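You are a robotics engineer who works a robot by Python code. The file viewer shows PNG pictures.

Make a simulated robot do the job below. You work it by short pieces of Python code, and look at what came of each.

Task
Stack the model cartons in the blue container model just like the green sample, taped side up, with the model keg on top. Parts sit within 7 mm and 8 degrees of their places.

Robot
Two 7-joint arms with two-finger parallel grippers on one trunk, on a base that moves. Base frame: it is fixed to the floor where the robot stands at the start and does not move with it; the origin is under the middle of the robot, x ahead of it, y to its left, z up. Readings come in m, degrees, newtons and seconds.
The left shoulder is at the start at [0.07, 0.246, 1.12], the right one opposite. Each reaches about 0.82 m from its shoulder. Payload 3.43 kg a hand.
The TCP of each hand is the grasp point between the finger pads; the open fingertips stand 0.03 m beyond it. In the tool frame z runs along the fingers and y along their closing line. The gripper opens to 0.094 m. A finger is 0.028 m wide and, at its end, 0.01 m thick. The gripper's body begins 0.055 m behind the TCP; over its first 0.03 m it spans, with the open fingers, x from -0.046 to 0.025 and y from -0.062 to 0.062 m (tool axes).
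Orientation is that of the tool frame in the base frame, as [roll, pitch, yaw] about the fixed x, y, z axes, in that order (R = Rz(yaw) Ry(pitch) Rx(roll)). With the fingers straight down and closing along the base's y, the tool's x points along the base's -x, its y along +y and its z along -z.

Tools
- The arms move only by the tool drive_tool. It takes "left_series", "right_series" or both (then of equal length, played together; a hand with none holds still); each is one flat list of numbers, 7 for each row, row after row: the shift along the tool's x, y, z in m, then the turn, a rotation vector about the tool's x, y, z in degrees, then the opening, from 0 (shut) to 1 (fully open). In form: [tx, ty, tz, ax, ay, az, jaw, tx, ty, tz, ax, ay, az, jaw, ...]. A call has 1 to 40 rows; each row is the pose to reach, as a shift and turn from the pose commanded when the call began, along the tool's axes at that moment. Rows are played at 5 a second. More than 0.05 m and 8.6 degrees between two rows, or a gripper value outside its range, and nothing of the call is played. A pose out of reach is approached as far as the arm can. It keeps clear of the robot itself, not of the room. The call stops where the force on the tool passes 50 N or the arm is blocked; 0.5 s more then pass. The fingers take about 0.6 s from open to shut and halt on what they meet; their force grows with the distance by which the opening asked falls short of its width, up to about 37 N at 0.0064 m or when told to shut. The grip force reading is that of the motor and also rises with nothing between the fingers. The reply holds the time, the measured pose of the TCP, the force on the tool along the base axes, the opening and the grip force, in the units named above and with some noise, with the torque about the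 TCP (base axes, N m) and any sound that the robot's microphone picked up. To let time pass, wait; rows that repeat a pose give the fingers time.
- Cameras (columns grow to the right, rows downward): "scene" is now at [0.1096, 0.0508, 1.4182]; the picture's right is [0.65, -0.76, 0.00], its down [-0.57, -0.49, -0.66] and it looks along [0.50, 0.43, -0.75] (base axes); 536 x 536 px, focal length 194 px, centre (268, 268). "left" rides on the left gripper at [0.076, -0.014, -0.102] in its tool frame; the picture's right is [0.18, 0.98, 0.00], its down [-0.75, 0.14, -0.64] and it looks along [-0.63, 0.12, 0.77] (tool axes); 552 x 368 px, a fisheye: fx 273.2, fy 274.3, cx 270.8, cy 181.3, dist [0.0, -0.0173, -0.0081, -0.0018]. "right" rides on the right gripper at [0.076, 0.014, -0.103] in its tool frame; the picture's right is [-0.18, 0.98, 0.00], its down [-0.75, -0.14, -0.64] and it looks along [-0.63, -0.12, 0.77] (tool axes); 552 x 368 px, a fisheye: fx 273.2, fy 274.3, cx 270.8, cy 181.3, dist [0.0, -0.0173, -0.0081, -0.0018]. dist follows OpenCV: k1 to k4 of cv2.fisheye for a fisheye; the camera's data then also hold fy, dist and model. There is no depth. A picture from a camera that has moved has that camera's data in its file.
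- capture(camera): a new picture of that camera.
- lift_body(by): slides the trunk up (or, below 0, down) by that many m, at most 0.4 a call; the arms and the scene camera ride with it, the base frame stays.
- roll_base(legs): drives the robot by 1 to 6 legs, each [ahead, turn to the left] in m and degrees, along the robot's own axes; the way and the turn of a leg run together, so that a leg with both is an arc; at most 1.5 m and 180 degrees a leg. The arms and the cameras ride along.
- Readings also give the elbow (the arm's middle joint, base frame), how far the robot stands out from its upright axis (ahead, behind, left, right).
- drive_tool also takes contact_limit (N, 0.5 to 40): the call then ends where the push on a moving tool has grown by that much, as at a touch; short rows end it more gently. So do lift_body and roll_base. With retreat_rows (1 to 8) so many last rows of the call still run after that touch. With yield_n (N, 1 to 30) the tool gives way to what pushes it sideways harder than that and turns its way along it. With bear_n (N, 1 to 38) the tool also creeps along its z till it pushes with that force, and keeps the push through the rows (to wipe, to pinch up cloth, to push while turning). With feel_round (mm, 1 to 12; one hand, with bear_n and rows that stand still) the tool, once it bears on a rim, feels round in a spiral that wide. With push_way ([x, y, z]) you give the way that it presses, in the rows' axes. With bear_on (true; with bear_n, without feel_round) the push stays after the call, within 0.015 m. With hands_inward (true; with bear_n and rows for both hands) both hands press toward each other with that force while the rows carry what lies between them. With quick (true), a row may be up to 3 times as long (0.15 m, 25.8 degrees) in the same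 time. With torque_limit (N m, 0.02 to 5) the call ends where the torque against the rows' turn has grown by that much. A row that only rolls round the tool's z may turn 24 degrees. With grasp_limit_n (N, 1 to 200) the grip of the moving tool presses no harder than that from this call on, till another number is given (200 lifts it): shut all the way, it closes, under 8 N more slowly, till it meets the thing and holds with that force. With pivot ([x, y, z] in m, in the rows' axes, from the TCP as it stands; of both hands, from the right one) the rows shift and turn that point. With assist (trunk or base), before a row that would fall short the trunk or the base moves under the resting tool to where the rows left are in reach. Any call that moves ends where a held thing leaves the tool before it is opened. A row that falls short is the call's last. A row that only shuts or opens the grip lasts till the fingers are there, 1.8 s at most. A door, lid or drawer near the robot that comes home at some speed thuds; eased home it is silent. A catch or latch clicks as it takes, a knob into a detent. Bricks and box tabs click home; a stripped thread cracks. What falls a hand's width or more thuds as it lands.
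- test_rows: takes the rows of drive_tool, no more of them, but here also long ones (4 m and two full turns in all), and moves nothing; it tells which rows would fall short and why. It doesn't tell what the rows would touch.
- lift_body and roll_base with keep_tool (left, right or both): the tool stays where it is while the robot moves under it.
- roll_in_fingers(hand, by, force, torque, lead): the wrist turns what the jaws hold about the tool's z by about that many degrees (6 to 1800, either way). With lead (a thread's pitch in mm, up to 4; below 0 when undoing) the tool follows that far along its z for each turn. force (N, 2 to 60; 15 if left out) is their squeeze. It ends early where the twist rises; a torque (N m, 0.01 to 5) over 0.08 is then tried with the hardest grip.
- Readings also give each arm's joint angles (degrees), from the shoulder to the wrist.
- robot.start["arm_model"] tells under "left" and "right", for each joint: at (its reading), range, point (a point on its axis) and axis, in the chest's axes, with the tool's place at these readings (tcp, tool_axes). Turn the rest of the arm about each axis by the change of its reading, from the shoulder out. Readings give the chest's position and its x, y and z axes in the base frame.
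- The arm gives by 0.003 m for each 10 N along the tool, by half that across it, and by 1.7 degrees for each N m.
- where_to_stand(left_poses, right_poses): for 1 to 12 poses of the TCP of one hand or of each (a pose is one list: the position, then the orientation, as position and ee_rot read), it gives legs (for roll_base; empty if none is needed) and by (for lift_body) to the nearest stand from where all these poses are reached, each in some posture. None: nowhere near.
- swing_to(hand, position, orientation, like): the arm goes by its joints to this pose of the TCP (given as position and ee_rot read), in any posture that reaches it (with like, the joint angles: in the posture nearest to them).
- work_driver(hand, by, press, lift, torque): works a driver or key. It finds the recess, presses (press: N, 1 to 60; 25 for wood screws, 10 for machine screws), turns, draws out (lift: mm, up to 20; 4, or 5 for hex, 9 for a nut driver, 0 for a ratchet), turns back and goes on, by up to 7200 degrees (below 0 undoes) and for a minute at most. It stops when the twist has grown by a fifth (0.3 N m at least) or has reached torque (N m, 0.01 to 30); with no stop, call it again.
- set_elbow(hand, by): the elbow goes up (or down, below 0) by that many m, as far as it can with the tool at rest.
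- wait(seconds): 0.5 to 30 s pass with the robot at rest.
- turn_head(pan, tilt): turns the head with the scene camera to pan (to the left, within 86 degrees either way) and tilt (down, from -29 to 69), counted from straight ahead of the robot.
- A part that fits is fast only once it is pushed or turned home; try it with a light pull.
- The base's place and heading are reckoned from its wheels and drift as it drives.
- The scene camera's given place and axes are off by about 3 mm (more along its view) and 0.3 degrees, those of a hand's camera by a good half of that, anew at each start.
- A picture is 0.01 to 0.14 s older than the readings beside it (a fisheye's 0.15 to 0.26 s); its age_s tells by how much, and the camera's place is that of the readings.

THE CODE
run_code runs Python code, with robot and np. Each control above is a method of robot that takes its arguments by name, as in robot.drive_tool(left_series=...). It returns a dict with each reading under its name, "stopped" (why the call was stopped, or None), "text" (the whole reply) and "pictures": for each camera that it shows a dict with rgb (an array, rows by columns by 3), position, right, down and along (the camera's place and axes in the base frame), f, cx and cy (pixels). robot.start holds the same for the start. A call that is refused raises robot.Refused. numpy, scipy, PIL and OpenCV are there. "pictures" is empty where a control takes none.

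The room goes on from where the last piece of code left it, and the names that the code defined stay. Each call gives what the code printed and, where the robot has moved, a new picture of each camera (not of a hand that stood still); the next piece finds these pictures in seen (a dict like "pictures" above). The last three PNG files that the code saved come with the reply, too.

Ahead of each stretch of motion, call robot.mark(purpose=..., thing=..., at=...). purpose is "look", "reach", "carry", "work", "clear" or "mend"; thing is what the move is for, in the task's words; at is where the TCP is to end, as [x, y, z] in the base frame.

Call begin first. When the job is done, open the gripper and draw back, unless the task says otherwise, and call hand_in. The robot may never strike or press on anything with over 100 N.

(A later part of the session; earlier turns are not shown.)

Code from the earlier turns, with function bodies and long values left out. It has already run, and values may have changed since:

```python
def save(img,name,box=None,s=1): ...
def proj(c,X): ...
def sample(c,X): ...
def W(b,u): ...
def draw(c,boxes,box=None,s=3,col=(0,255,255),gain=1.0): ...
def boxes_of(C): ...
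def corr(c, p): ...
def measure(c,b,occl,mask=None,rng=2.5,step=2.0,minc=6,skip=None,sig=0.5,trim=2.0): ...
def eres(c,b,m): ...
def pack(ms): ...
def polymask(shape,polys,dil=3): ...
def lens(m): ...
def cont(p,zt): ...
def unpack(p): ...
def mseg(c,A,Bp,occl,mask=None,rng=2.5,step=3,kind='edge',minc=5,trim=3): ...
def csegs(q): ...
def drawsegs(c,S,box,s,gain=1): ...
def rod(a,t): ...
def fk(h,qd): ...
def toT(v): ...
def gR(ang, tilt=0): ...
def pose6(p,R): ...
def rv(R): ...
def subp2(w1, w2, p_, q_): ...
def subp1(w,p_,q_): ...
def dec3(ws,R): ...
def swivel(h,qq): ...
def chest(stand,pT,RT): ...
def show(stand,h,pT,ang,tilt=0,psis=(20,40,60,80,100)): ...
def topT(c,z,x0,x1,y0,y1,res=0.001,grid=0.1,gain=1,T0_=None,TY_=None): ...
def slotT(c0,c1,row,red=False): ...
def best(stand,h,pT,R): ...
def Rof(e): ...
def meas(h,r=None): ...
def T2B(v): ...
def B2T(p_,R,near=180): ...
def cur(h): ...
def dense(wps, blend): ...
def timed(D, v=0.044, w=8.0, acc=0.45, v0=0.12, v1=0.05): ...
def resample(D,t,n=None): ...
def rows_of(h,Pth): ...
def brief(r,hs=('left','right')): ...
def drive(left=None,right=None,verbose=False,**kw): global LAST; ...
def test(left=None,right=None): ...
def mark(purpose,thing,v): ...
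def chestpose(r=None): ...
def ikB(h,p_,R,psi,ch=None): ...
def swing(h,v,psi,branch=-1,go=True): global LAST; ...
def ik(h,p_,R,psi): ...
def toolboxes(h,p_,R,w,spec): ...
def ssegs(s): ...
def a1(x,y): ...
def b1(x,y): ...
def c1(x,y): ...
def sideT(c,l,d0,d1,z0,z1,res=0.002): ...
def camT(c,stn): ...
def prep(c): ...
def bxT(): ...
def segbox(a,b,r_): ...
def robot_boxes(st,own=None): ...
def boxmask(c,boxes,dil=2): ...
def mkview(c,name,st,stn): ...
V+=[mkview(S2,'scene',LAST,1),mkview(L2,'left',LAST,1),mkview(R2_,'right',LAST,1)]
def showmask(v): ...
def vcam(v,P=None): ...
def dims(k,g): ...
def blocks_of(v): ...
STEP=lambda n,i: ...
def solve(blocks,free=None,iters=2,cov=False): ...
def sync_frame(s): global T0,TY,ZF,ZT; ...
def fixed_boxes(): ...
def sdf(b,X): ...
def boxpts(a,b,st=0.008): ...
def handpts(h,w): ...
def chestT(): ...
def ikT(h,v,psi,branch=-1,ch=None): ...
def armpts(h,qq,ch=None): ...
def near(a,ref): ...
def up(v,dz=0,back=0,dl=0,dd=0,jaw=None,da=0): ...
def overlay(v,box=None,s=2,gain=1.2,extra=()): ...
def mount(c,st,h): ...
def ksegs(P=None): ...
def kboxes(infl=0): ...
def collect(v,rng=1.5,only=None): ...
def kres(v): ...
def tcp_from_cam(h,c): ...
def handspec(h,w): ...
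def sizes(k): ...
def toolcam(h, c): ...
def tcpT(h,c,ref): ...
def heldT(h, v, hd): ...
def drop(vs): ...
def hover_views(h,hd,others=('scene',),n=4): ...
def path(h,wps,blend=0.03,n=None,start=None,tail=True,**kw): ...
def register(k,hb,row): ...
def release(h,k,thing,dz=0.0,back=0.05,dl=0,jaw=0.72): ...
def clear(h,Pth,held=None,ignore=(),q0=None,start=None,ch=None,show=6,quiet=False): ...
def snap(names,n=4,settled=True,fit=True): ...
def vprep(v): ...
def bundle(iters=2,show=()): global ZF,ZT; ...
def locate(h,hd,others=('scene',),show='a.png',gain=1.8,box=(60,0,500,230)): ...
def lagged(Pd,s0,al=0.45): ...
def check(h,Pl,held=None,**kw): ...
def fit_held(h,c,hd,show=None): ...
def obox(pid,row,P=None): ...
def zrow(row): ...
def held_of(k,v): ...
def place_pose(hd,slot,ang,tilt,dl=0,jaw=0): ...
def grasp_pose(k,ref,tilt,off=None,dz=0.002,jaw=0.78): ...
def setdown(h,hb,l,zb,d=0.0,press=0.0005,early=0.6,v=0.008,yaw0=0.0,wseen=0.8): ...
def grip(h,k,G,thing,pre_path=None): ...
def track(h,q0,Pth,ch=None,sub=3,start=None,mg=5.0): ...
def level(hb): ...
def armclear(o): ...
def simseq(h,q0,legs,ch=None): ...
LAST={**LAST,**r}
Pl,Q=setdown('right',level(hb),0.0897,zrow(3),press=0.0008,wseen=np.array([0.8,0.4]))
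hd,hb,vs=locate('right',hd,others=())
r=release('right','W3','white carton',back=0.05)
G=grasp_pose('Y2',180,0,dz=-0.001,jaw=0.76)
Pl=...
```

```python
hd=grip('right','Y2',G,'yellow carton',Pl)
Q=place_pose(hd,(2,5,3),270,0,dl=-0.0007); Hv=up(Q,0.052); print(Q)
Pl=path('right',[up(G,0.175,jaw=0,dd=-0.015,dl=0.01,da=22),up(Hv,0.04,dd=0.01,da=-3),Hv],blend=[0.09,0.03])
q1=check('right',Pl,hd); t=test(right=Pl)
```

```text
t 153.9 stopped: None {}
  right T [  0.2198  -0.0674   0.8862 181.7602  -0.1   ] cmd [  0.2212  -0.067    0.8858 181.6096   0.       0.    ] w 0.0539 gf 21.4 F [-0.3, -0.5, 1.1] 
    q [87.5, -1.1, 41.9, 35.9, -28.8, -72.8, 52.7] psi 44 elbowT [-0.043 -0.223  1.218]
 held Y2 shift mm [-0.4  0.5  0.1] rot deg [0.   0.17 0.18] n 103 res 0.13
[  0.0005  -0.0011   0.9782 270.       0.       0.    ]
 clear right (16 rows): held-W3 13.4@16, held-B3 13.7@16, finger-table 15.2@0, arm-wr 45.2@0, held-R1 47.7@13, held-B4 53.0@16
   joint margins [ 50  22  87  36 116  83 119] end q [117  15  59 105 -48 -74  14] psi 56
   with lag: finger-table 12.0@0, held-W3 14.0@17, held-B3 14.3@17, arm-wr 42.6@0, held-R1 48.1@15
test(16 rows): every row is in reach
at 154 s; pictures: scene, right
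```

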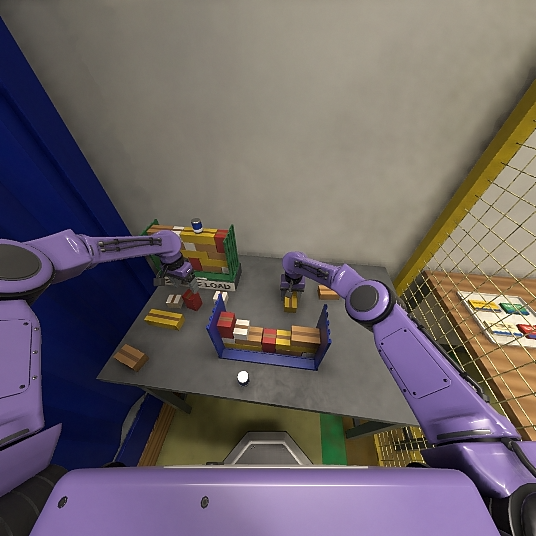

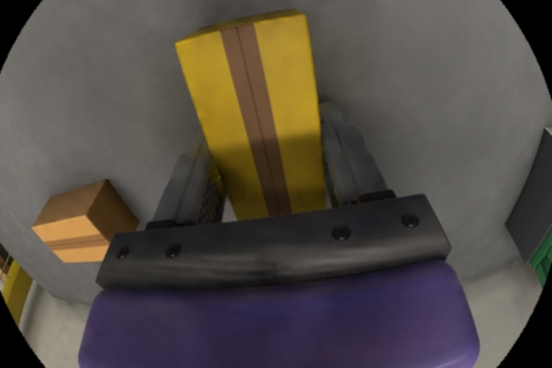

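```python
mark('carry','yellow carton',Q)
r=drive(right=Pl)
hd,hb,vs=locate('right',hd)
save(overlay(vs[1],(200,290,370,400),7,1.2,[hb]),'b.png')
```

```text
t 157.4 stopped: None {}
  right T [  0.0004  -0.0017   1.0295 269.86     0.1   ] cmd [  0.0005  -0.0011   1.0302 270.       0.       0.    ] w 0.0542 gf 20.8 F [1.1, -0.3, -1.4] 
    q [115.6, 15.6, 59.9, 104.5, -48.7, -74.9, 15.5] psi 57 elbowT [-0.061 -0.303  1.359]
 held Y2 shift mm [ 0.1  0.7 -0.1] rot deg [0.02 0.01 0.1 ] n 107 res 0.2
 seen [ 0.001  -0.0011  1.0124] bottom 0.9930 yaw -90.20 up [-0.14  0.19] | by command [-0.0002 -0.0008  1.0119] | n 49 res 0.30 sd [0.3 0.3 0.4]
at 157 s; pictures: scene, right, a.png, b.png
```

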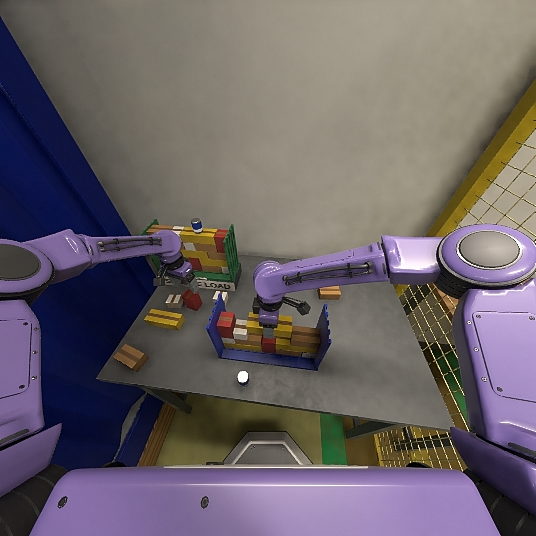

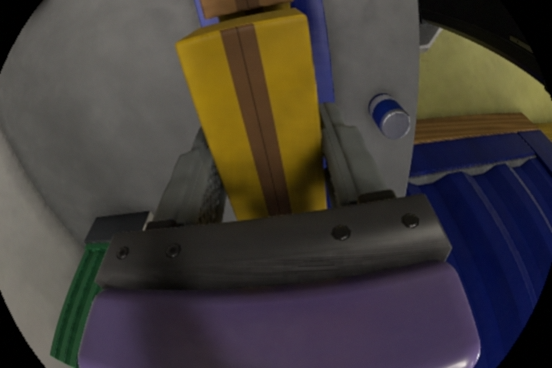

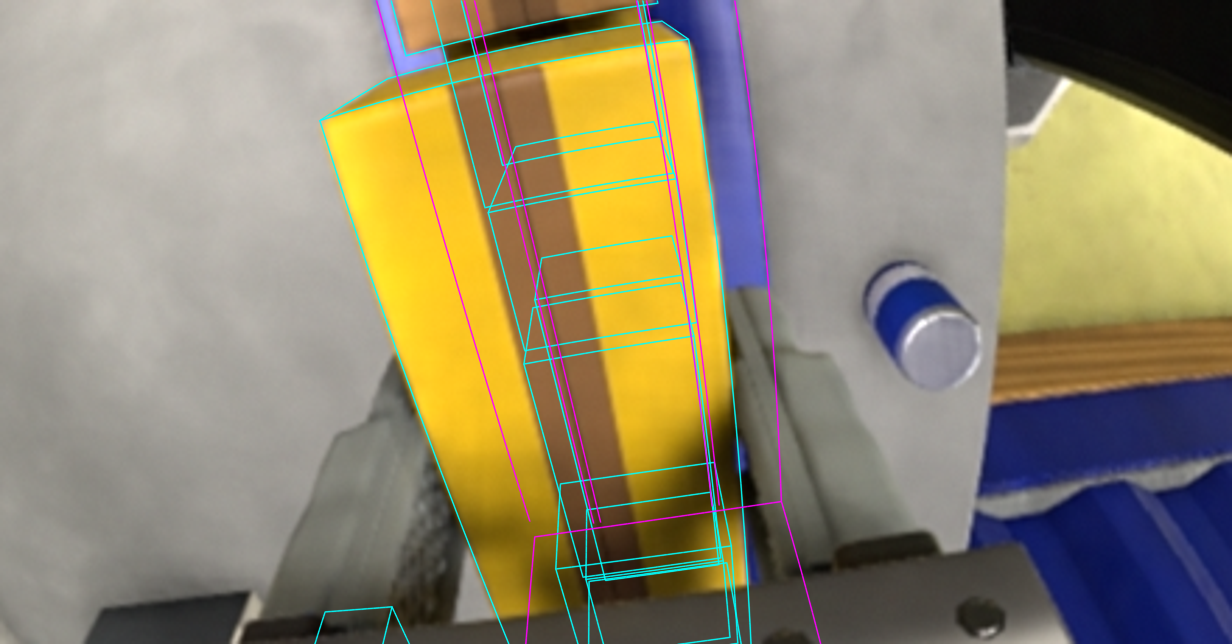

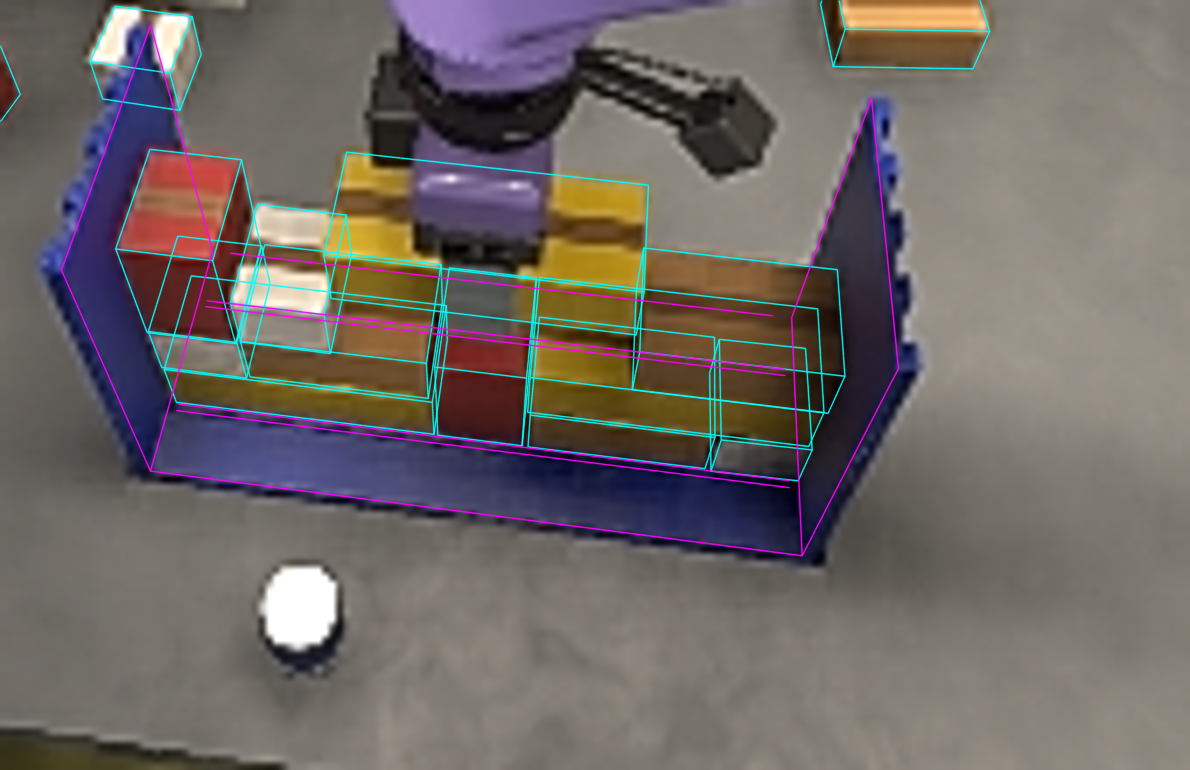

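```python
Pl,Q=setdown('right',level(hb),-0.0007,zrow(3),press=0.0008,early=0.12,v=0.013,wseen=0.7); print(len(Pl))
mark('carry','yellow carton',Q)
r=drive(right=Pl,contact_limit=9); print(r['right_ft_torque'])
hd,hb,vs=locate('right',hd,others=())
```

```text
shift mm [ -0.6   0.3 -52.9] turn 0.2 tilt 0
7
t 160.0 stopped: None {}
  right T [  0.0004  -0.0011   0.9785 270.3602   0.    ] cmd [ -0.0001  -0.0008   0.9773 270.1962   0.       0.    ] w 0.0542 gf 21.1 F [-0.3, -0.6, -0.4] 
    q [110.8, 12.9, 55.9, 102.8, -55.3, -68.6, 14.7] psi 56 elbowT [-0.05  -0.288  1.337]
[0.01, 0.02, 0.0]
 held Y2 shift mm [0.2 0.7 0.1] rot deg [0.   0.5  0.19] n 107 res 0.17
 seen [ 0.0002 -0.001   0.9593] bottom 0.9399 yaw -89.95 up [-0.12  0.68] | by command [-0.0009 -0.0007  0.9589] | n 52 res 0.15 sd [0.2 0.2 0.3]
at 160 s; pictures: scene, right, a.png
```

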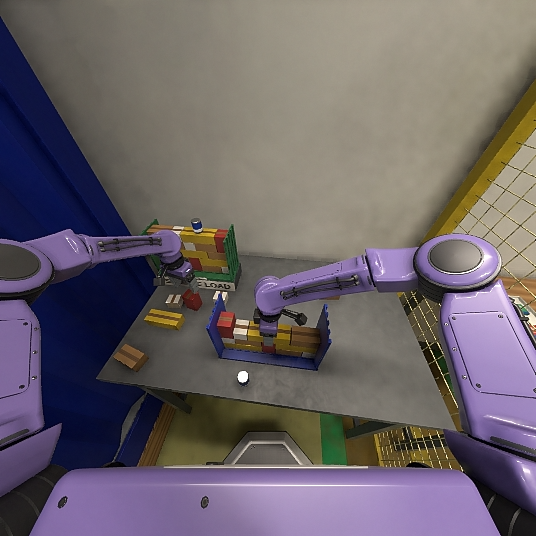

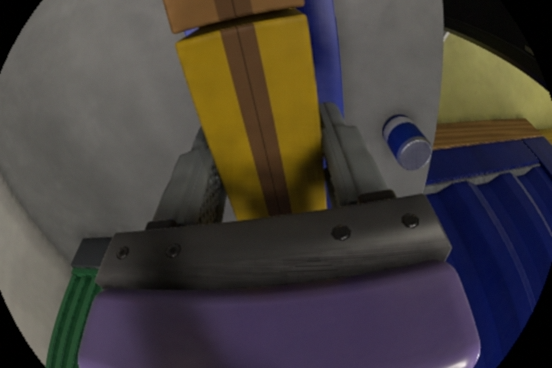

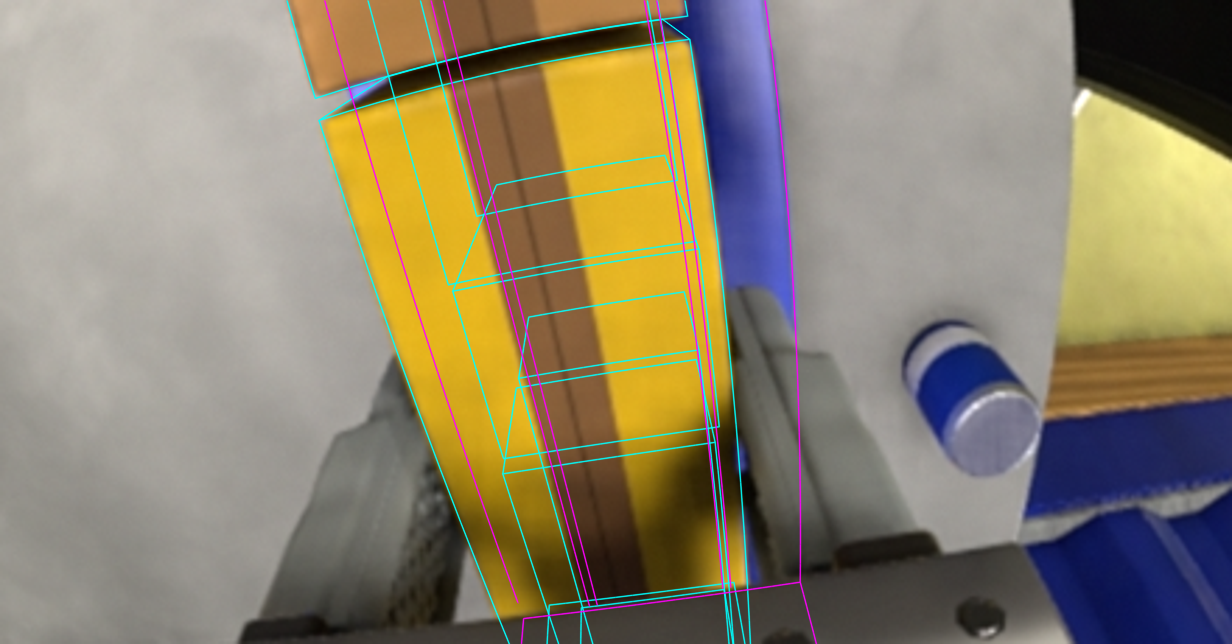

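```python
register('Y2',hb,3)
r=release('right','Y2','yellow carton',back=0.05)
vs=snap(['right','scene'],settled=False); bundle(show=['Y2p','W3p','B3p','B5','B6'])
G=grasp_pose('B5',270,3,dz=-0.001,jaw=0.76); print(G)
Pl=path('right',[[0.07,-0.02,1.065,271,1,0.74],up(G,0.15,dd=-0.01,dl=0.01),up(G,0.06),G],blend=[0.04,0.08,0.03],tail=False)
q1=check('right',Pl); t=test(right=Pl)
```

```text
t 161.7 stopped: None {}
  right T [ -0.0016   0.0009   1.027  270.3602   0.    ] cmd [ -0.0001  -0.0008   1.0273 270.1962   0.       0.72  ] w 0.068 gf 0.1 F [-0.1, 0.2, -0.3] 
    q [115.3, 15.1, 59.7, 104.4, -49.0, -74.4, 15.1] psi 57 elbowT [-0.058 -0.301  1.359]
bundle 23485 0.134 [0.848  0.0425 0.0877 0.1327 0.0496 0.0388 0.0789 0.04  ] [0.3169 0.1188 0.8603 1.0647 0.0559 0.1188 0.0033 0.0042] 20s
  Y2p [ 0.0004 -0.0004 90.1663]
  W3p [ 0.      0.09   89.5019]
  B3p [ 0.0001 -0.114  89.9729]
  B5 [ 0.2662 -0.2347 95.9393]
  B6 [  0.3723  -0.2319 104.1295]
[  0.2663  -0.2355   0.8858 275.9393   3.       0.76  ]
 clear right (14 rows): finger-table 7.1@14, finger-B5 9.5@13, finger-Y2 21.8@0, finger-B6 23.7@13, body-B5 48.7@14, finger-wr 50.8@6
   joint margins [ 55  39  81  24 116  74 113] end q [ 79  16  66  26 -43 -81 -59] psi 66
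   with lag: finger-B5 9.1@14, finger-table 9.5@15, finger-Y2 21.0@0, finger-B6 23.7@15, finger-wr 50.5@6
test(14 rows): every row is in reach
at 162 s; pictures: scene, right
```

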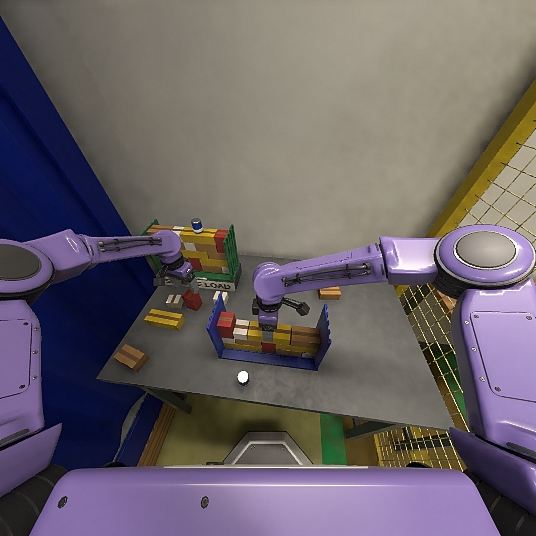

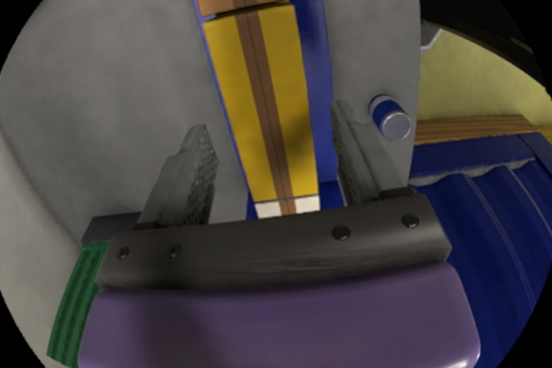

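```python
hd=grip('right','B5',G,'brown carton',Pl); print(LAST['chest position'])
Q=place_pose(hd,(1,3,4),270,3,dl=0.0); Hv=up(Q,0.013,dl=-0.005); print(Q)
Pl=path('right',[up(G,0.165,jaw=0,dd=-0.025,dl=0.02),up(Hv,0.04,dl=-0.03,dd=0.015),Hv],blend=[0.1,0.035])
q1=check('right',Pl,hd); t=test(right=Pl)
```

```text
t 165.8 stopped: None {}
  right T [  0.2655  -0.2353   0.886  275.8837   3.2   ] cmd [  0.2663  -0.2355   0.8858 275.9393   3.       0.    ] w 0.054 gf 21.0 F [-0.9, 0.0, -0.5] 
    q [80.2, 17.1, 64.2, 28.3, -42.3, -80.4, -58.0] psi 64 elbowT [-0.044 -0.305  1.189]
 held B5 shift mm [0.8 0.5 0.3] rot deg [ 0.02 -0.35 -0.08] n 120 res 0.17
[0.0999, 0.1883, 1.2511]
[  0.0005   0.0675   1.0185 270.       3.       0.    ]
 clear right (16 rows): held-R1 7.2@16, held-Y2 14.0@16, finger-table 14.3@0, held-W3 14.3@16, finger-Y2 21.8@16, finger-W3 22.7@16
   joint margins [ 53  28  83  28 119  76 115] end q [114   5  61  94 -45 -72  14] psi 55
   with lag: held-R1 7.7@17, finger-table 11.2@0, held-Y2 14.5@17, held-W3 14.8@17, finger-Y2 22.3@17
test(16 rows): every row is in reach
at 166 s; pictures: scene, right
```

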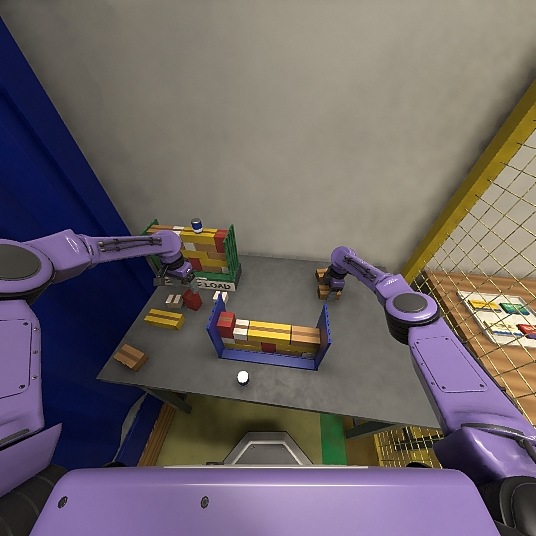

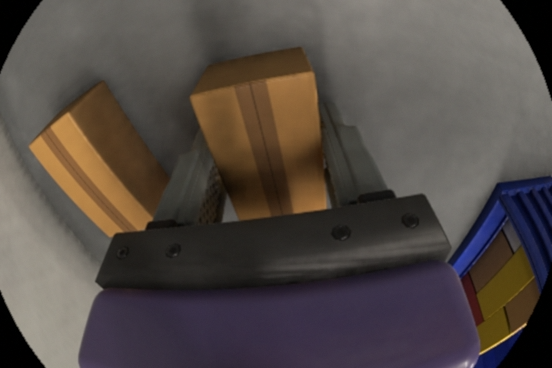

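```python
locate('right',hd,others=(),show=None)
mark('carry','brown carton',Q)
r=drive(right=Pl)
hd,hb,vs=locate('right',hd)
```

```text
held B5 shift mm [-0.   0.5  0. ] rot deg [ 0.03 -0.02 -0.08] n 119 res 0.17
 seen [ 0.266  -0.2343  0.867 ] bottom 0.8476 yaw -84.05 up [ 0.07 -0.37] | by command [ 0.2658 -0.2355  0.867 ] | n 209 res 0.13 sd [0.3 0.2 0.1]
t 169.3 stopped: None {}
  right T [ -0.0004   0.0625   1.0306 269.9731   2.9   ] cmd [  0.0005   0.0625   1.0315 270.       3.       0.    ] w 0.0538 gf 20.7 F [0.3, 0.5, 0.3] 
    q [112.9, 6.0, 62.5, 94.7, -46.6, -73.3, 15.2] psi 57 elbowT [-0.054 -0.253  1.351]
 held B5 shift mm [-0.   0.6 -0. ] rot deg [ 0.01 -0.04 -0.15] n 119 res 0.25
 seen [0.0008 0.0627 1.0134] bottom 0.9940 yaw -89.84 up [-0.04 -0.3 ] | by command [-0.0001  0.0625  1.0128] | n 47 res 0.18 sd [0.2 0.4 0.4]
at 169 s; pictures: scene, right, a.png
```

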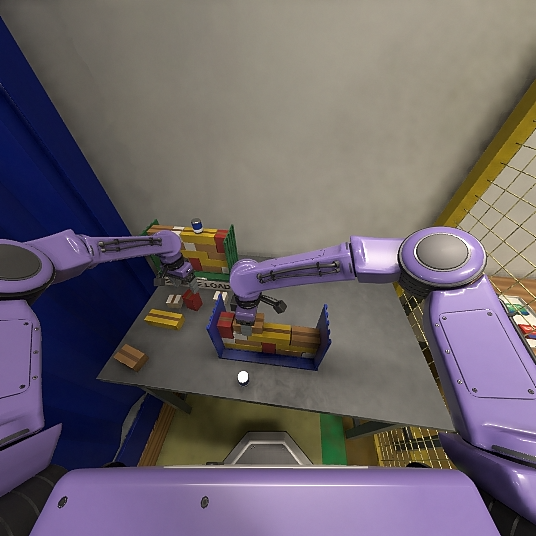

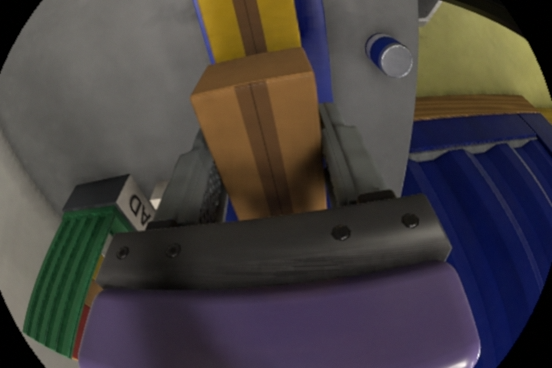

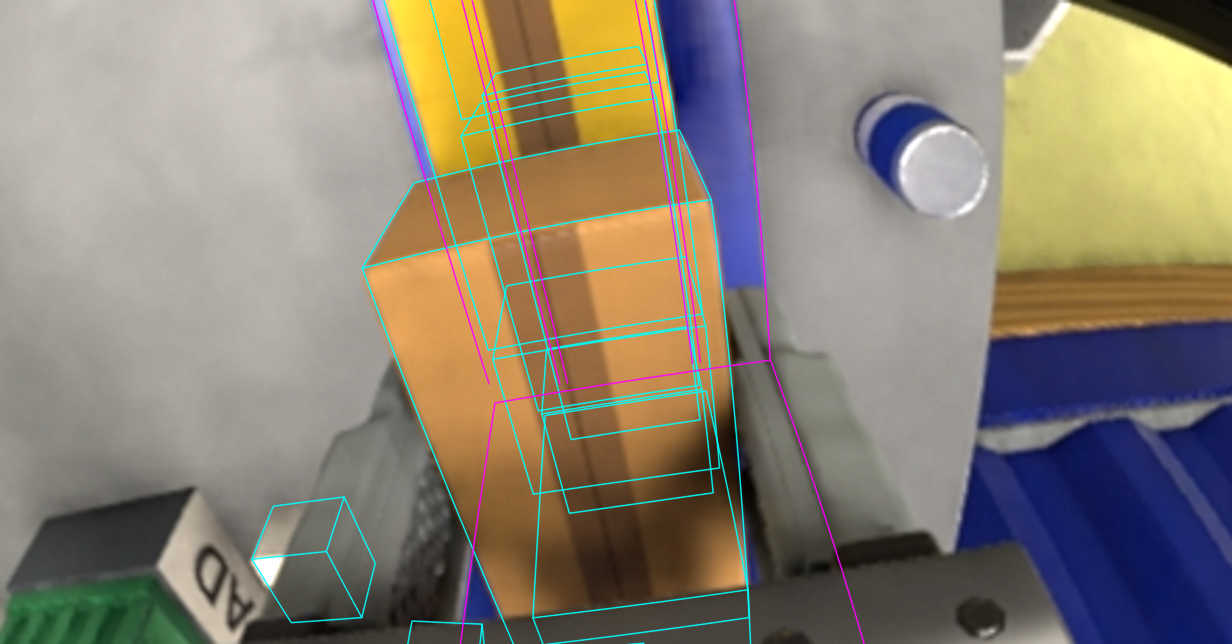

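```python
Pl,Q=setdown('right',level(hb),0.0674,zrow(4),press=0.0008,wseen=np.array([0.8,0.5])); print(len(Pl))
mark('carry','brown carton',Q)
r=drive(right=Pl,contact_limit=9); print(r['right_ft_torque'])
hd,hb,vs=locate('right',hd,others=())
```

```text
shift mm [ -0.6   4.8 -13.8] turn -0.16 tilt 0
5
t 170.6 stopped: None {}
  right T [  0.0004   0.0662   1.018  269.9731   2.9   ] cmd [ -0.0001   0.0672   1.0177 269.8415   3.       0.    ] w 0.0538 gf 21.0 F [0.0, -0.7, 0.8] 
    q [111.6, 4.6, 61.6, 93.6, -47.8, -71.8, 15.0] psi 57 elbowT [-0.054 -0.247  1.345]
[-0.01, 0.04, -0.03]
 held B5 shift mm [-0.   0.6  0.1] rot deg [ 0.01 -0.01 -0.17] n 122 res 0.22
 seen [0.0005 0.0676 0.9999] bottom 0.9805 yaw -89.85 up [-0.   -0.37] | by command [-0.0007  0.0674  0.9989] | n 42 res 0.22 sd [0.2 0.4 0.4]
at 171 s; pictures: scene, right, a.png
```

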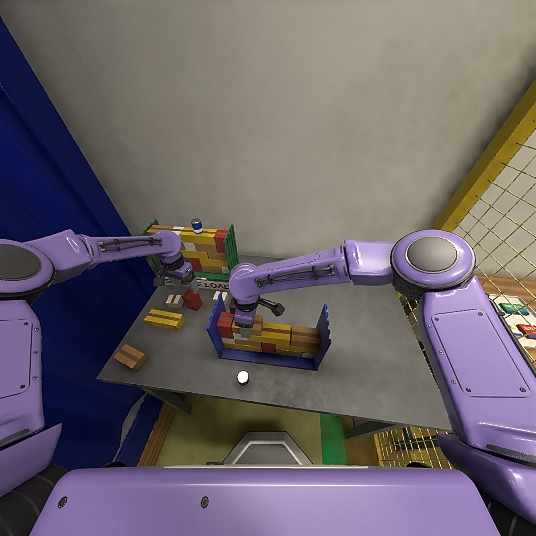

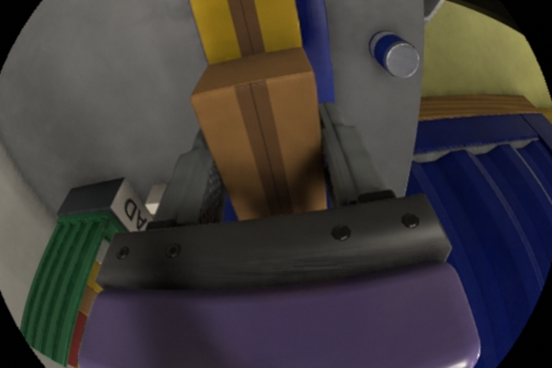

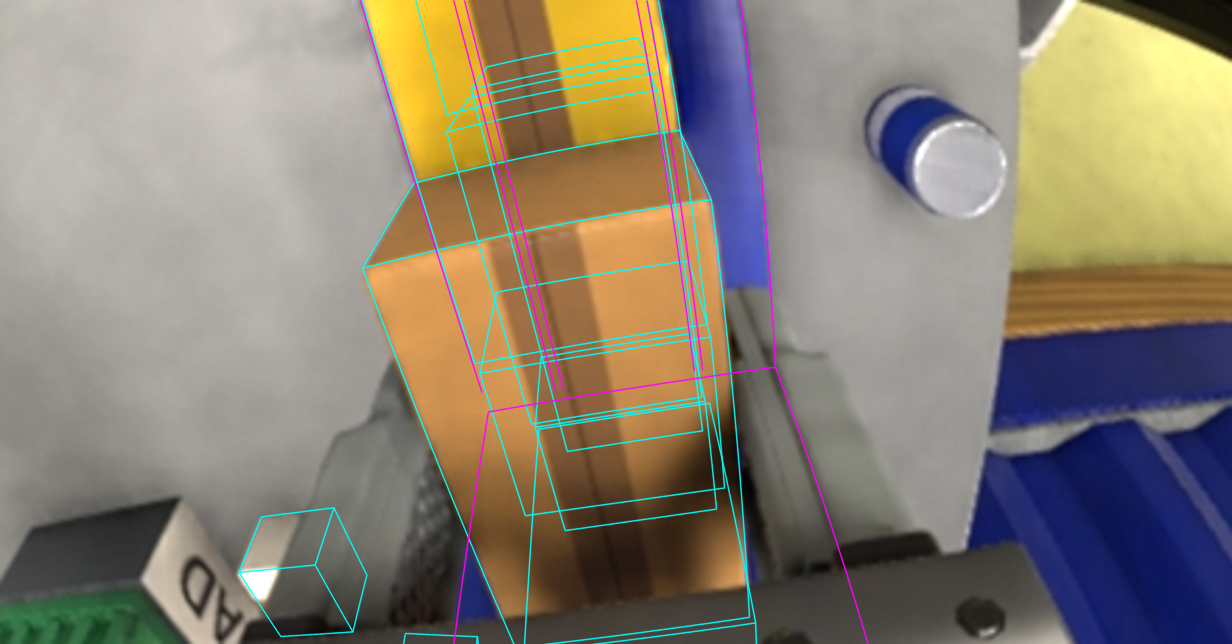

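```python
register('B5',hb,4)
r=release('right','B5','brown carton',back=0.05)
vs=snap(['right'],settled=False); bundle(show=['B5p','Y2p','R1p','B6'])
Wt=np.array([0.25,-0.26,1.02,282,2,0.76])
Pl=path('right',[[0.07,0.03,1.1,272,2,0.74],Wt],blend=0.06,tail=False)
q1=check('right',Pl); t=test(right=Pl)
if 'short' not in t: mark('reach','brown carton',Wt); r=drive(right=Pl)
```

```text
t 172.2 stopped: None {}
  right T [  0.0001   0.0654   1.0677 269.9731   2.9   ] cmd [ -0.0001   0.0646   1.0676 269.8415   3.       0.72  ] w 0.0677 gf 0.1 F [0.5, -0.3, -0.1] 
    q [116.4, 6.9, 64.7, 94.7, -41.6, -77.2, 15.2] psi 56 elbowT [-0.061 -0.257  1.366]
bundle 24282 0.135 [0.8479 0.0425 0.0877 0.1327 0.0496 0.0388 0.0789 0.04  ] [0.3169 0.1188 0.8603 1.0648 0.0559 0.1189 0.0031 0.0036] 20s
  B5p [-0.0001  0.0673 90.1583]
  Y2p [ 0.0001 -0.0004 90.17  ]
  R1p [-0.0008  0.135  89.8469]
  B6 [  0.3724  -0.2319 104.1855]
 clear right (13 rows): finger-B5 20.7@0, finger-R1 43.4@0, finger-wr 54.6@7, finger-Y2 60.5@0, finger-W3 61.4@0, body-wr 69.9@7
   joint margins [ 54  30  82  50 120  72 123] end q [ 98  33  65  55 -43 -92 -49] psi 69
   with lag: finger-B5 20.2@0, finger-R1 42.0@0, finger-wr 54.6@8, finger-Y2 59.6@0, finger-W3 60.4@0
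test(13 rows): every row is in reach
t 175.4 stopped: None {}
  right T [  0.2506  -0.2599   1.0191 281.9885   1.9   ] cmd [  0.25  -0.26   1.02 282.     2.     0.76] w 0.0709 gf 0.0 F [0.7, 0.3, 0.7] 
    q [98.0, 33.3, 65.2, 55.9, -43.7, -91.5, -49.2] psi 69 elbowT [-0.056 -0.384  1.274]
at 175 s; pictures: scene, right
```

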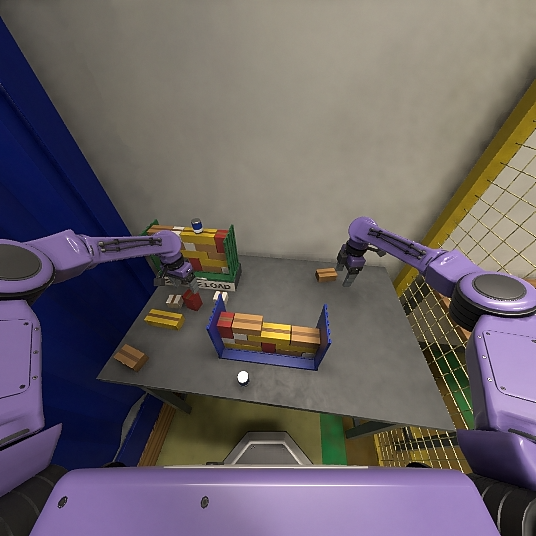

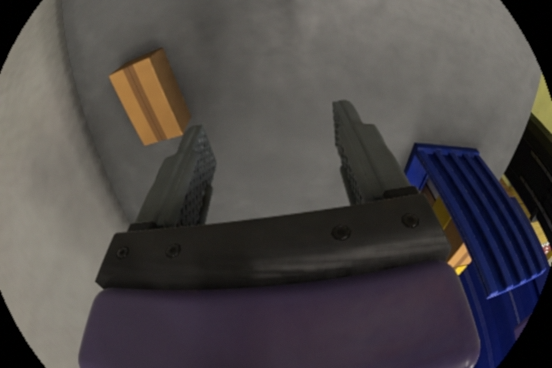

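```python
vs=snap(['scene'])
G=grasp_pose('R3',180,2,dz=-0.004); print(G)
clear('left',path('left',[G],v=0.03,tail=False))
hd=grip('left','R3',G,'red carton')
Q=place_pose(hd,(6,7,4),90,2,dl=-0.0003); Hv=up(Q,0.013,dl=0.005); print(Q)
Pl=path('left',[up(G,0.235,jaw=0,dd=-0.012,dl=-0.02,da=-8),[0.045,0.0,1.16,103,2,0],up(Hv,0.05,dl=0.025),Hv],blend=[0.1,0.07,0.035])
q1=check('left',Pl,hd); t=test(left=Pl)
```

```text
[  0.1387   0.3362   0.9229 166.4699   2.       0.78  ]
 clear left (5 rows): finger-R3 10.0@4, finger-W5 10.0@5, arm-sample 44.8@5, finger-W4 35.8@5, finger-table 44.5@5, body-R3 46.3@5
   joint margins [ 52  50 120  66 134  99 159] end q [108  27  27  68 -30 -58  10] psi 35
t 178.1 stopped: None {}
  left T [  0.1383   0.335    0.9238 166.1885   2.1   ] cmd [  0.1387   0.3362   0.9229 166.4699   2.       0.    ] w 0.0539 gf 21.8 F [0.2, 0.0, 0.7] 
    q [108.1, 26.2, 26.2, 68.1, -29.0, -57.2, 9.7] psi 34 elbowT [-0.141  0.358  1.306]
 held R3 shift mm [-0.2 -0.4 -0.8] rot deg [-0.03 -0.16 -0.05] n 124 res 0.25
[ 0.0004 -0.1346  1.0545 90.      2.      0.    ]
 clear left (20 rows): held-wr 6.8@20, held-B3 14.2@20, finger-wr 14.4@20, held-wl 20.0@10, finger-W5 22.5@0, arm-sample 45.1@0
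   joint margins [ 31  10  87  51 135  82 159] end q [124 -13  58  83 -25 -71  -4] psi 40
   with lag: held-wr 7.2@21, finger-wr 14.8@21, held-B3 14.8@21, held-wl 19.3@10, finger-W5 20.5@0
test(20 rows): every row is in reach
at 178 s; pictures: scene, left
```

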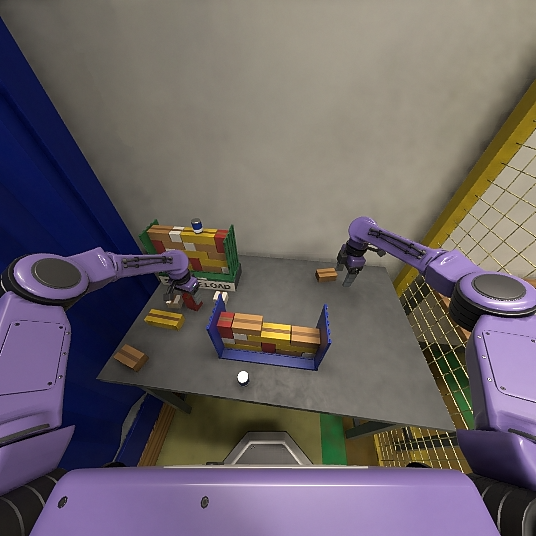

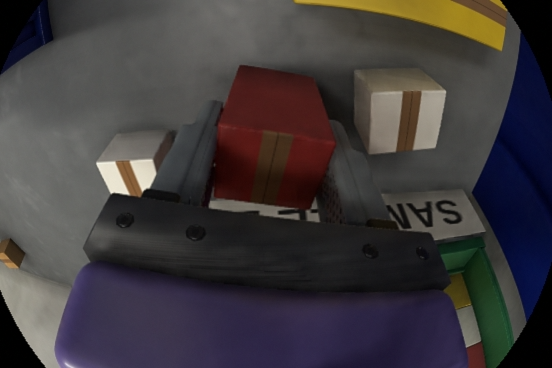

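```python
mark('carry','red carton',Q)
r=drive(left=Pl)
hd,hb,vs=locate('left',hd)
save(overlay(vs[1],(200,280,370,390),7,1.2,[hb]),'b.png')
```

```text
t 182.5 stopped: None {}
  left T [-0.0003 -0.1304  1.0684 90.1856  1.7   ] cmd [ 0.0004 -0.1296  1.0675 90.      2.      0.    ] w 0.0539 gf 21.9 F [0.4, -0.3, -1.6] 
    q [124.5, -12.8, 58.3, 82.3, -25.0, -71.7, -3.5] psi 39 elbowT [-0.14   0.149  1.394]
 held R3 shift mm [ 0.  -0.3 -0. ] rot deg [-0.13  0.07 -0.05] n 134 res 0.21
 seen [ 0.0011 -0.1301  1.0328] bottom 0.9933 yaw 90.20 up [-0.13 -0.16] | by command [ 0.     -0.1303  1.0329] | n 200 res 0.20 sd [0.2 0.3 0.2]
at 182 s; pictures: scene, left, a.png, b.png
```

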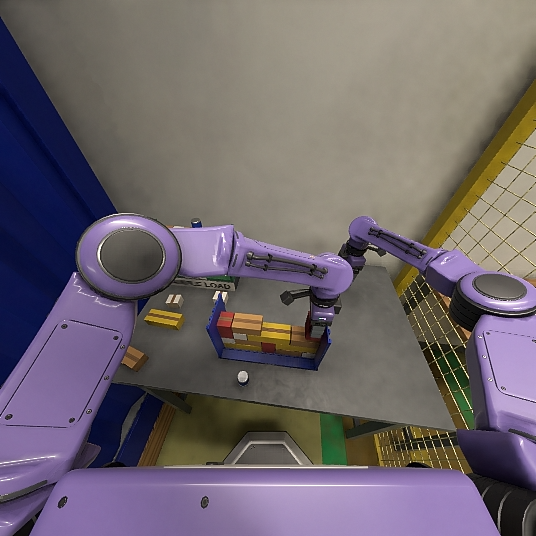

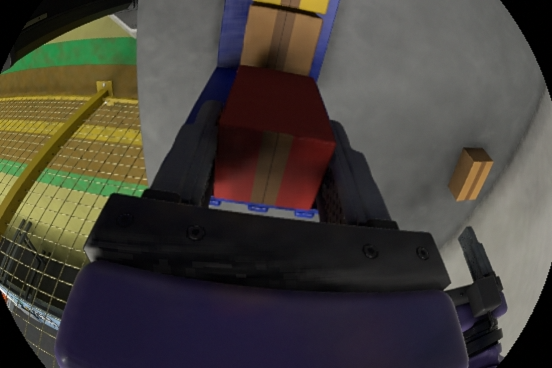

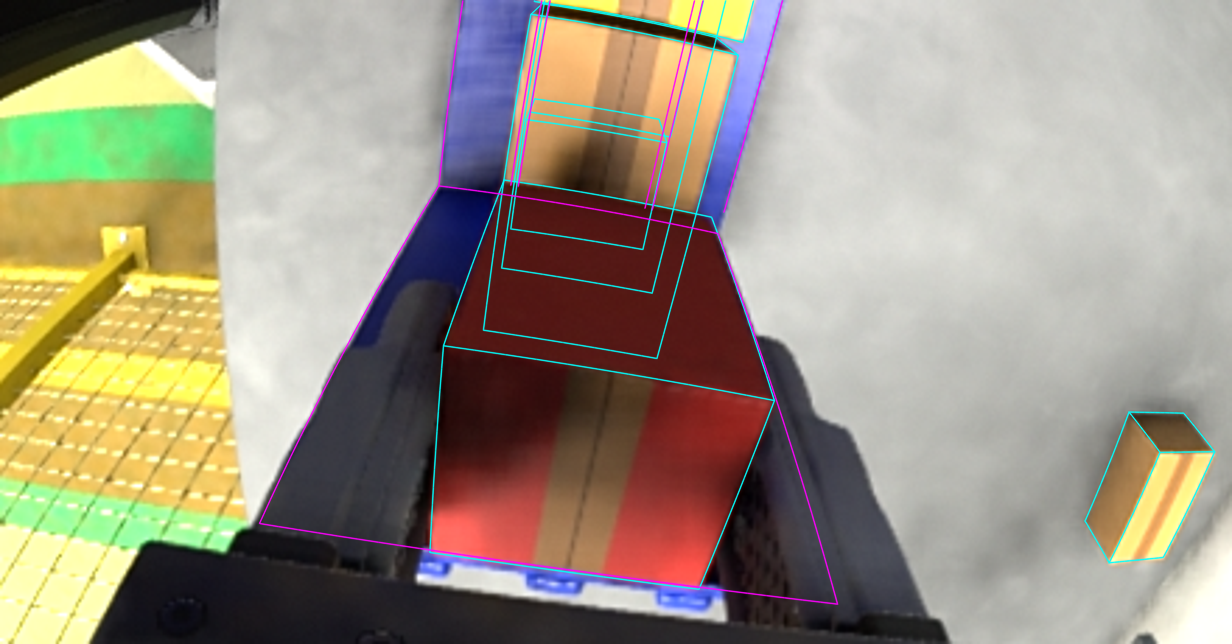

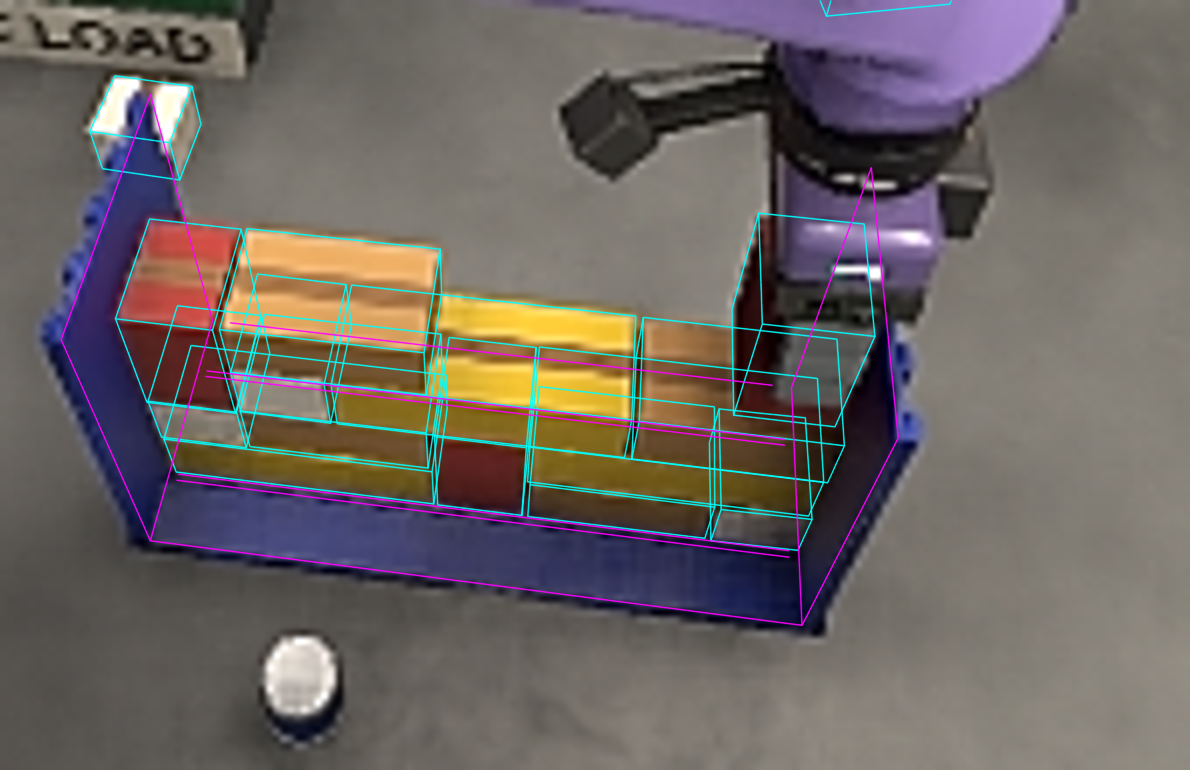

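```python
Pl,Q=setdown('left',level(hb),-0.1354,zrow(4),press=0.0008,wseen=np.array([0.7,0.4])); print(len(Pl))
mark('carry','red carton',Q)
r=drive(left=Pl,contact_limit=9); print(r['left_ft_torque'])
hd,hb,vs=locate('left',hd,others=())
```

```text
shift mm [ -0.8  -5.2 -13.8] turn -0.2 tilt 0
5
t 183.8 stopped: None {}
  left T [-0.0009 -0.1361  1.0554 89.6885  1.7   ] cmd [-0.0004 -0.1348  1.0536 89.7973  2.      0.    ] w 0.0539 gf 21.3 F [0.1, 1.0, 1.4] 
    q [123.2, -14.4, 57.6, 81.4, -25.9, -70.3, -3.9] psi 39 elbowT [-0.136  0.142  1.387]
[-0.01, -0.01, 0.06]
 held R3 shift mm [-0.1 -0.4  0.1] rot deg [ 0.   -0.01 -0.  ] n 135 res 0.23
 seen [-0.0004 -0.1368  1.0195] bottom 0.9801 yaw 89.78 up [ 0.01 -0.  ] | by command [-0.0008 -0.1356  1.0189] | n 182 res 0.21 sd [0.2 0.3 0.2]
at 184 s; pictures: scene, left, a.png
```

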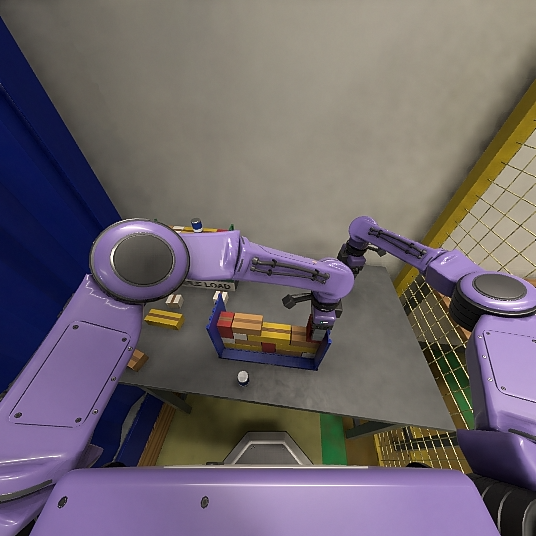

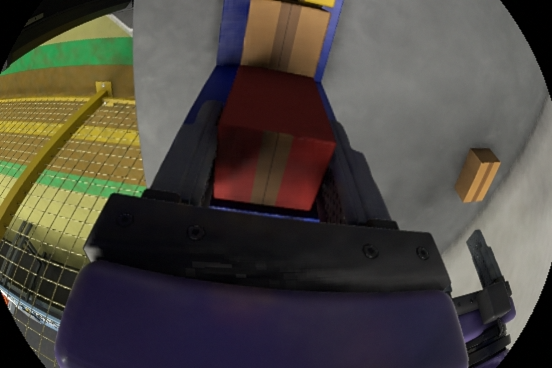

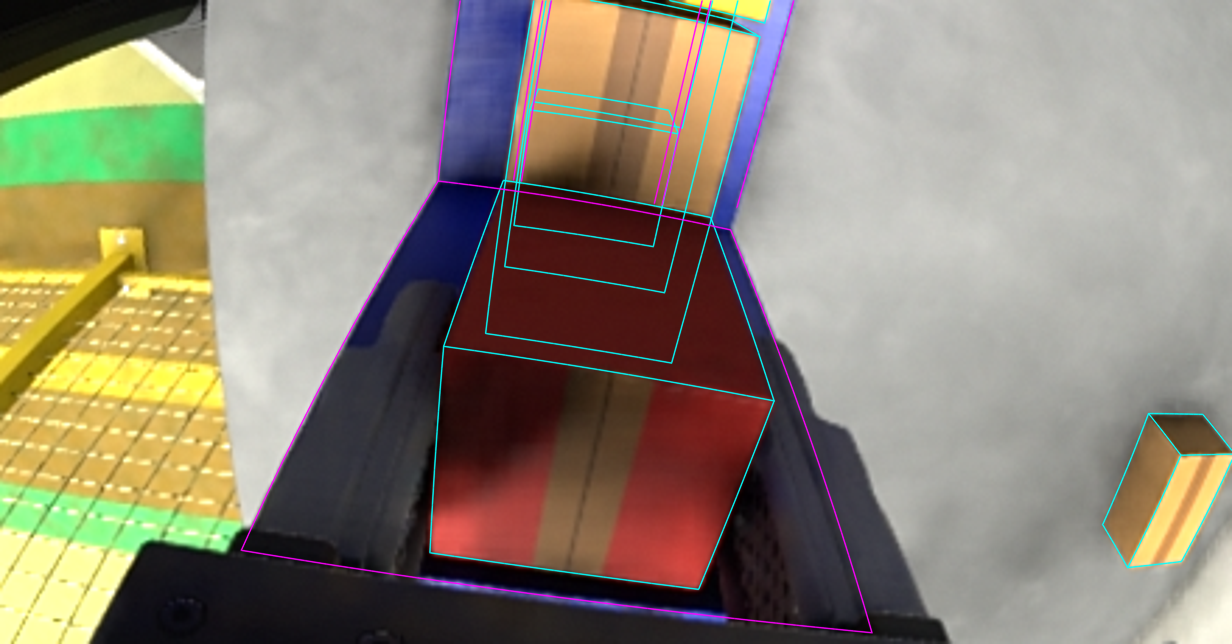

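```python
register('R3',hb,4)
r=release('left','R3','red carton',back=0.05,dl=0.003)
vs=snap(['left','scene'],settled=False); bundle(show=['R3p','B5p','B2','Y4','W4','W5'])
G=grasp_pose('B2',90,0,dz=-0.001,jaw=0.76); print(G)
Pl=path('left',[[-0.005,-0.06,1.135,89,1,0.74],[-0.06,0.36,1.135,78,0,0.76],up(G,0.08,dl=-0.005),G],blend=[0.05,0.11,0.04],tail=False)
q1=check('left',Pl); t=test(left=Pl)
```

```text
t 185.4 stopped: None {}
  left T [-0.0006 -0.1306  1.1053 89.6885  1.7   ] cmd [-0.0004 -0.13    1.1036 89.7973  2.      0.72  ] w 0.0679 gf 0.1 F [-0.3, -0.3, -0.1] 
    q [127.2, -11.0, 61.4, 82.0, -22.1, -76.7, -2.5] psi 40 elbowT [-0.147  0.158  1.409]
bundle 25690 0.136 [0.848  0.0425 0.0877 0.1327 0.0496 0.0388 0.079  0.04  ] [0.3169 0.1188 0.8604 1.0652 0.0559 0.1188 0.0031 0.0034] 22s
  R3p [-0.0004 -0.1367 89.9572]
  B5p [-0.0001  0.0673 90.1834]
  B2 [-0.1001  0.4603 73.7329]
  Y4 [ 0.0507  0.418  86.0075]
  W4 [ 0.1772  0.2297 -2.539 ]
  W5 [0.1374 0.4182 5.5265]
[-0.1001  0.4603  0.8858 73.7329  0.      0.76  ]
 clear left (20 rows): finger-table 7.8@20, finger-B2 9.0@19, arm-curtain 38.1@14, finger-R3 19.2@0, finger-wr 24.1@0, body-curtain 31.2@20
   joint margins [ 11  13  86  21  78  49 103] end q [ 159  116    8  108  -86 -101  -69] psi 104
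   with lag: finger-B2 8.5@20, finger-table 10.2@21, finger-R3 18.1@0, arm-curtain 38.1@14, finger-wr 21.0@0
test(20 rows): every row is in reach
at 185 s; pictures: scene, left
```

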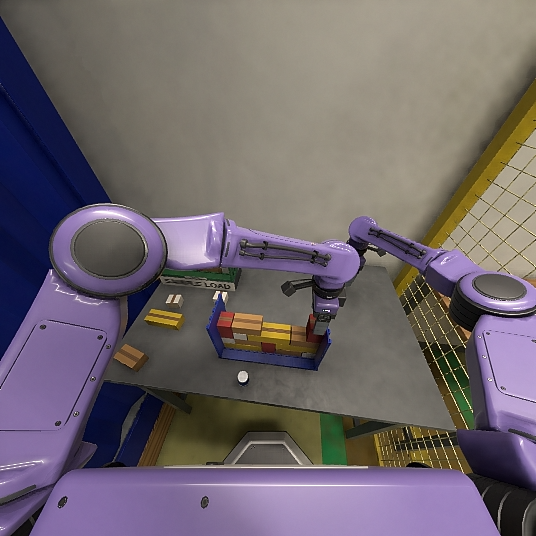

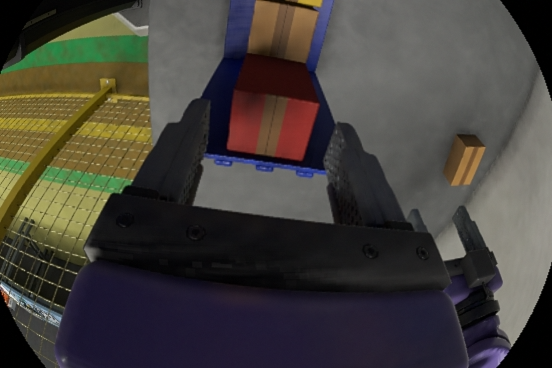

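```python
def strip(v,l,z0,z1,d0=-0.45,d1=0.3,res=0.001):
    c=vcam(v); ds=np.arange(d0,d1,res); zs=np.linspace(z0,z1,40)
    X=np.stack(np.broadcast_arrays(ds[None,:],l,zs[:,None]),-1); im=sample(c,X); uv=proj(c,X.reshape(-1,3)).reshape(40,-1,2)
    H,Wd=c['rgb'].shape[:2]; ok=(im[...,2]>1.8*im[...,0]+8)&(im[...,2]>1.6*im[...,1])&(uv[...,0]>2)&(uv[...,0]<Wd-2)&(uv[...,1]>2)&(uv[...,1]<H-2)
    pr=np.where(ok.sum(0)>8,(im[...,2]*ok).sum(0)/np.maximum(ok.sum(0),1),np.nan); return ds,pr
byid={v['id']:v for v in V}
sel=[(byid['v1'],0.9,1.15),(byid['v3'],0.95,1.6),(vs[1],0.6,1.0),(byid['v102'],0.6,1.0),(byid['v5'],1.3,1.7)]
rows=[]
for l in(0.58,0.61,0.64,0.67):
    for v,z0,z1 in sel:
        ds,pr=strip(v,l,z0,z1); m=np.nanmedian(pr); g_=np.nan_to_num((pr/m-1)*350+128,nan=0).clip(0,255); rows.append(np.repeat(g_[None],36,0))
    rows.append(np.full((14,len(ds)),255))
save(np.vstack(rows),'a.png',None,1.4)
```

```text
at 185 s; pictures: a.png
```

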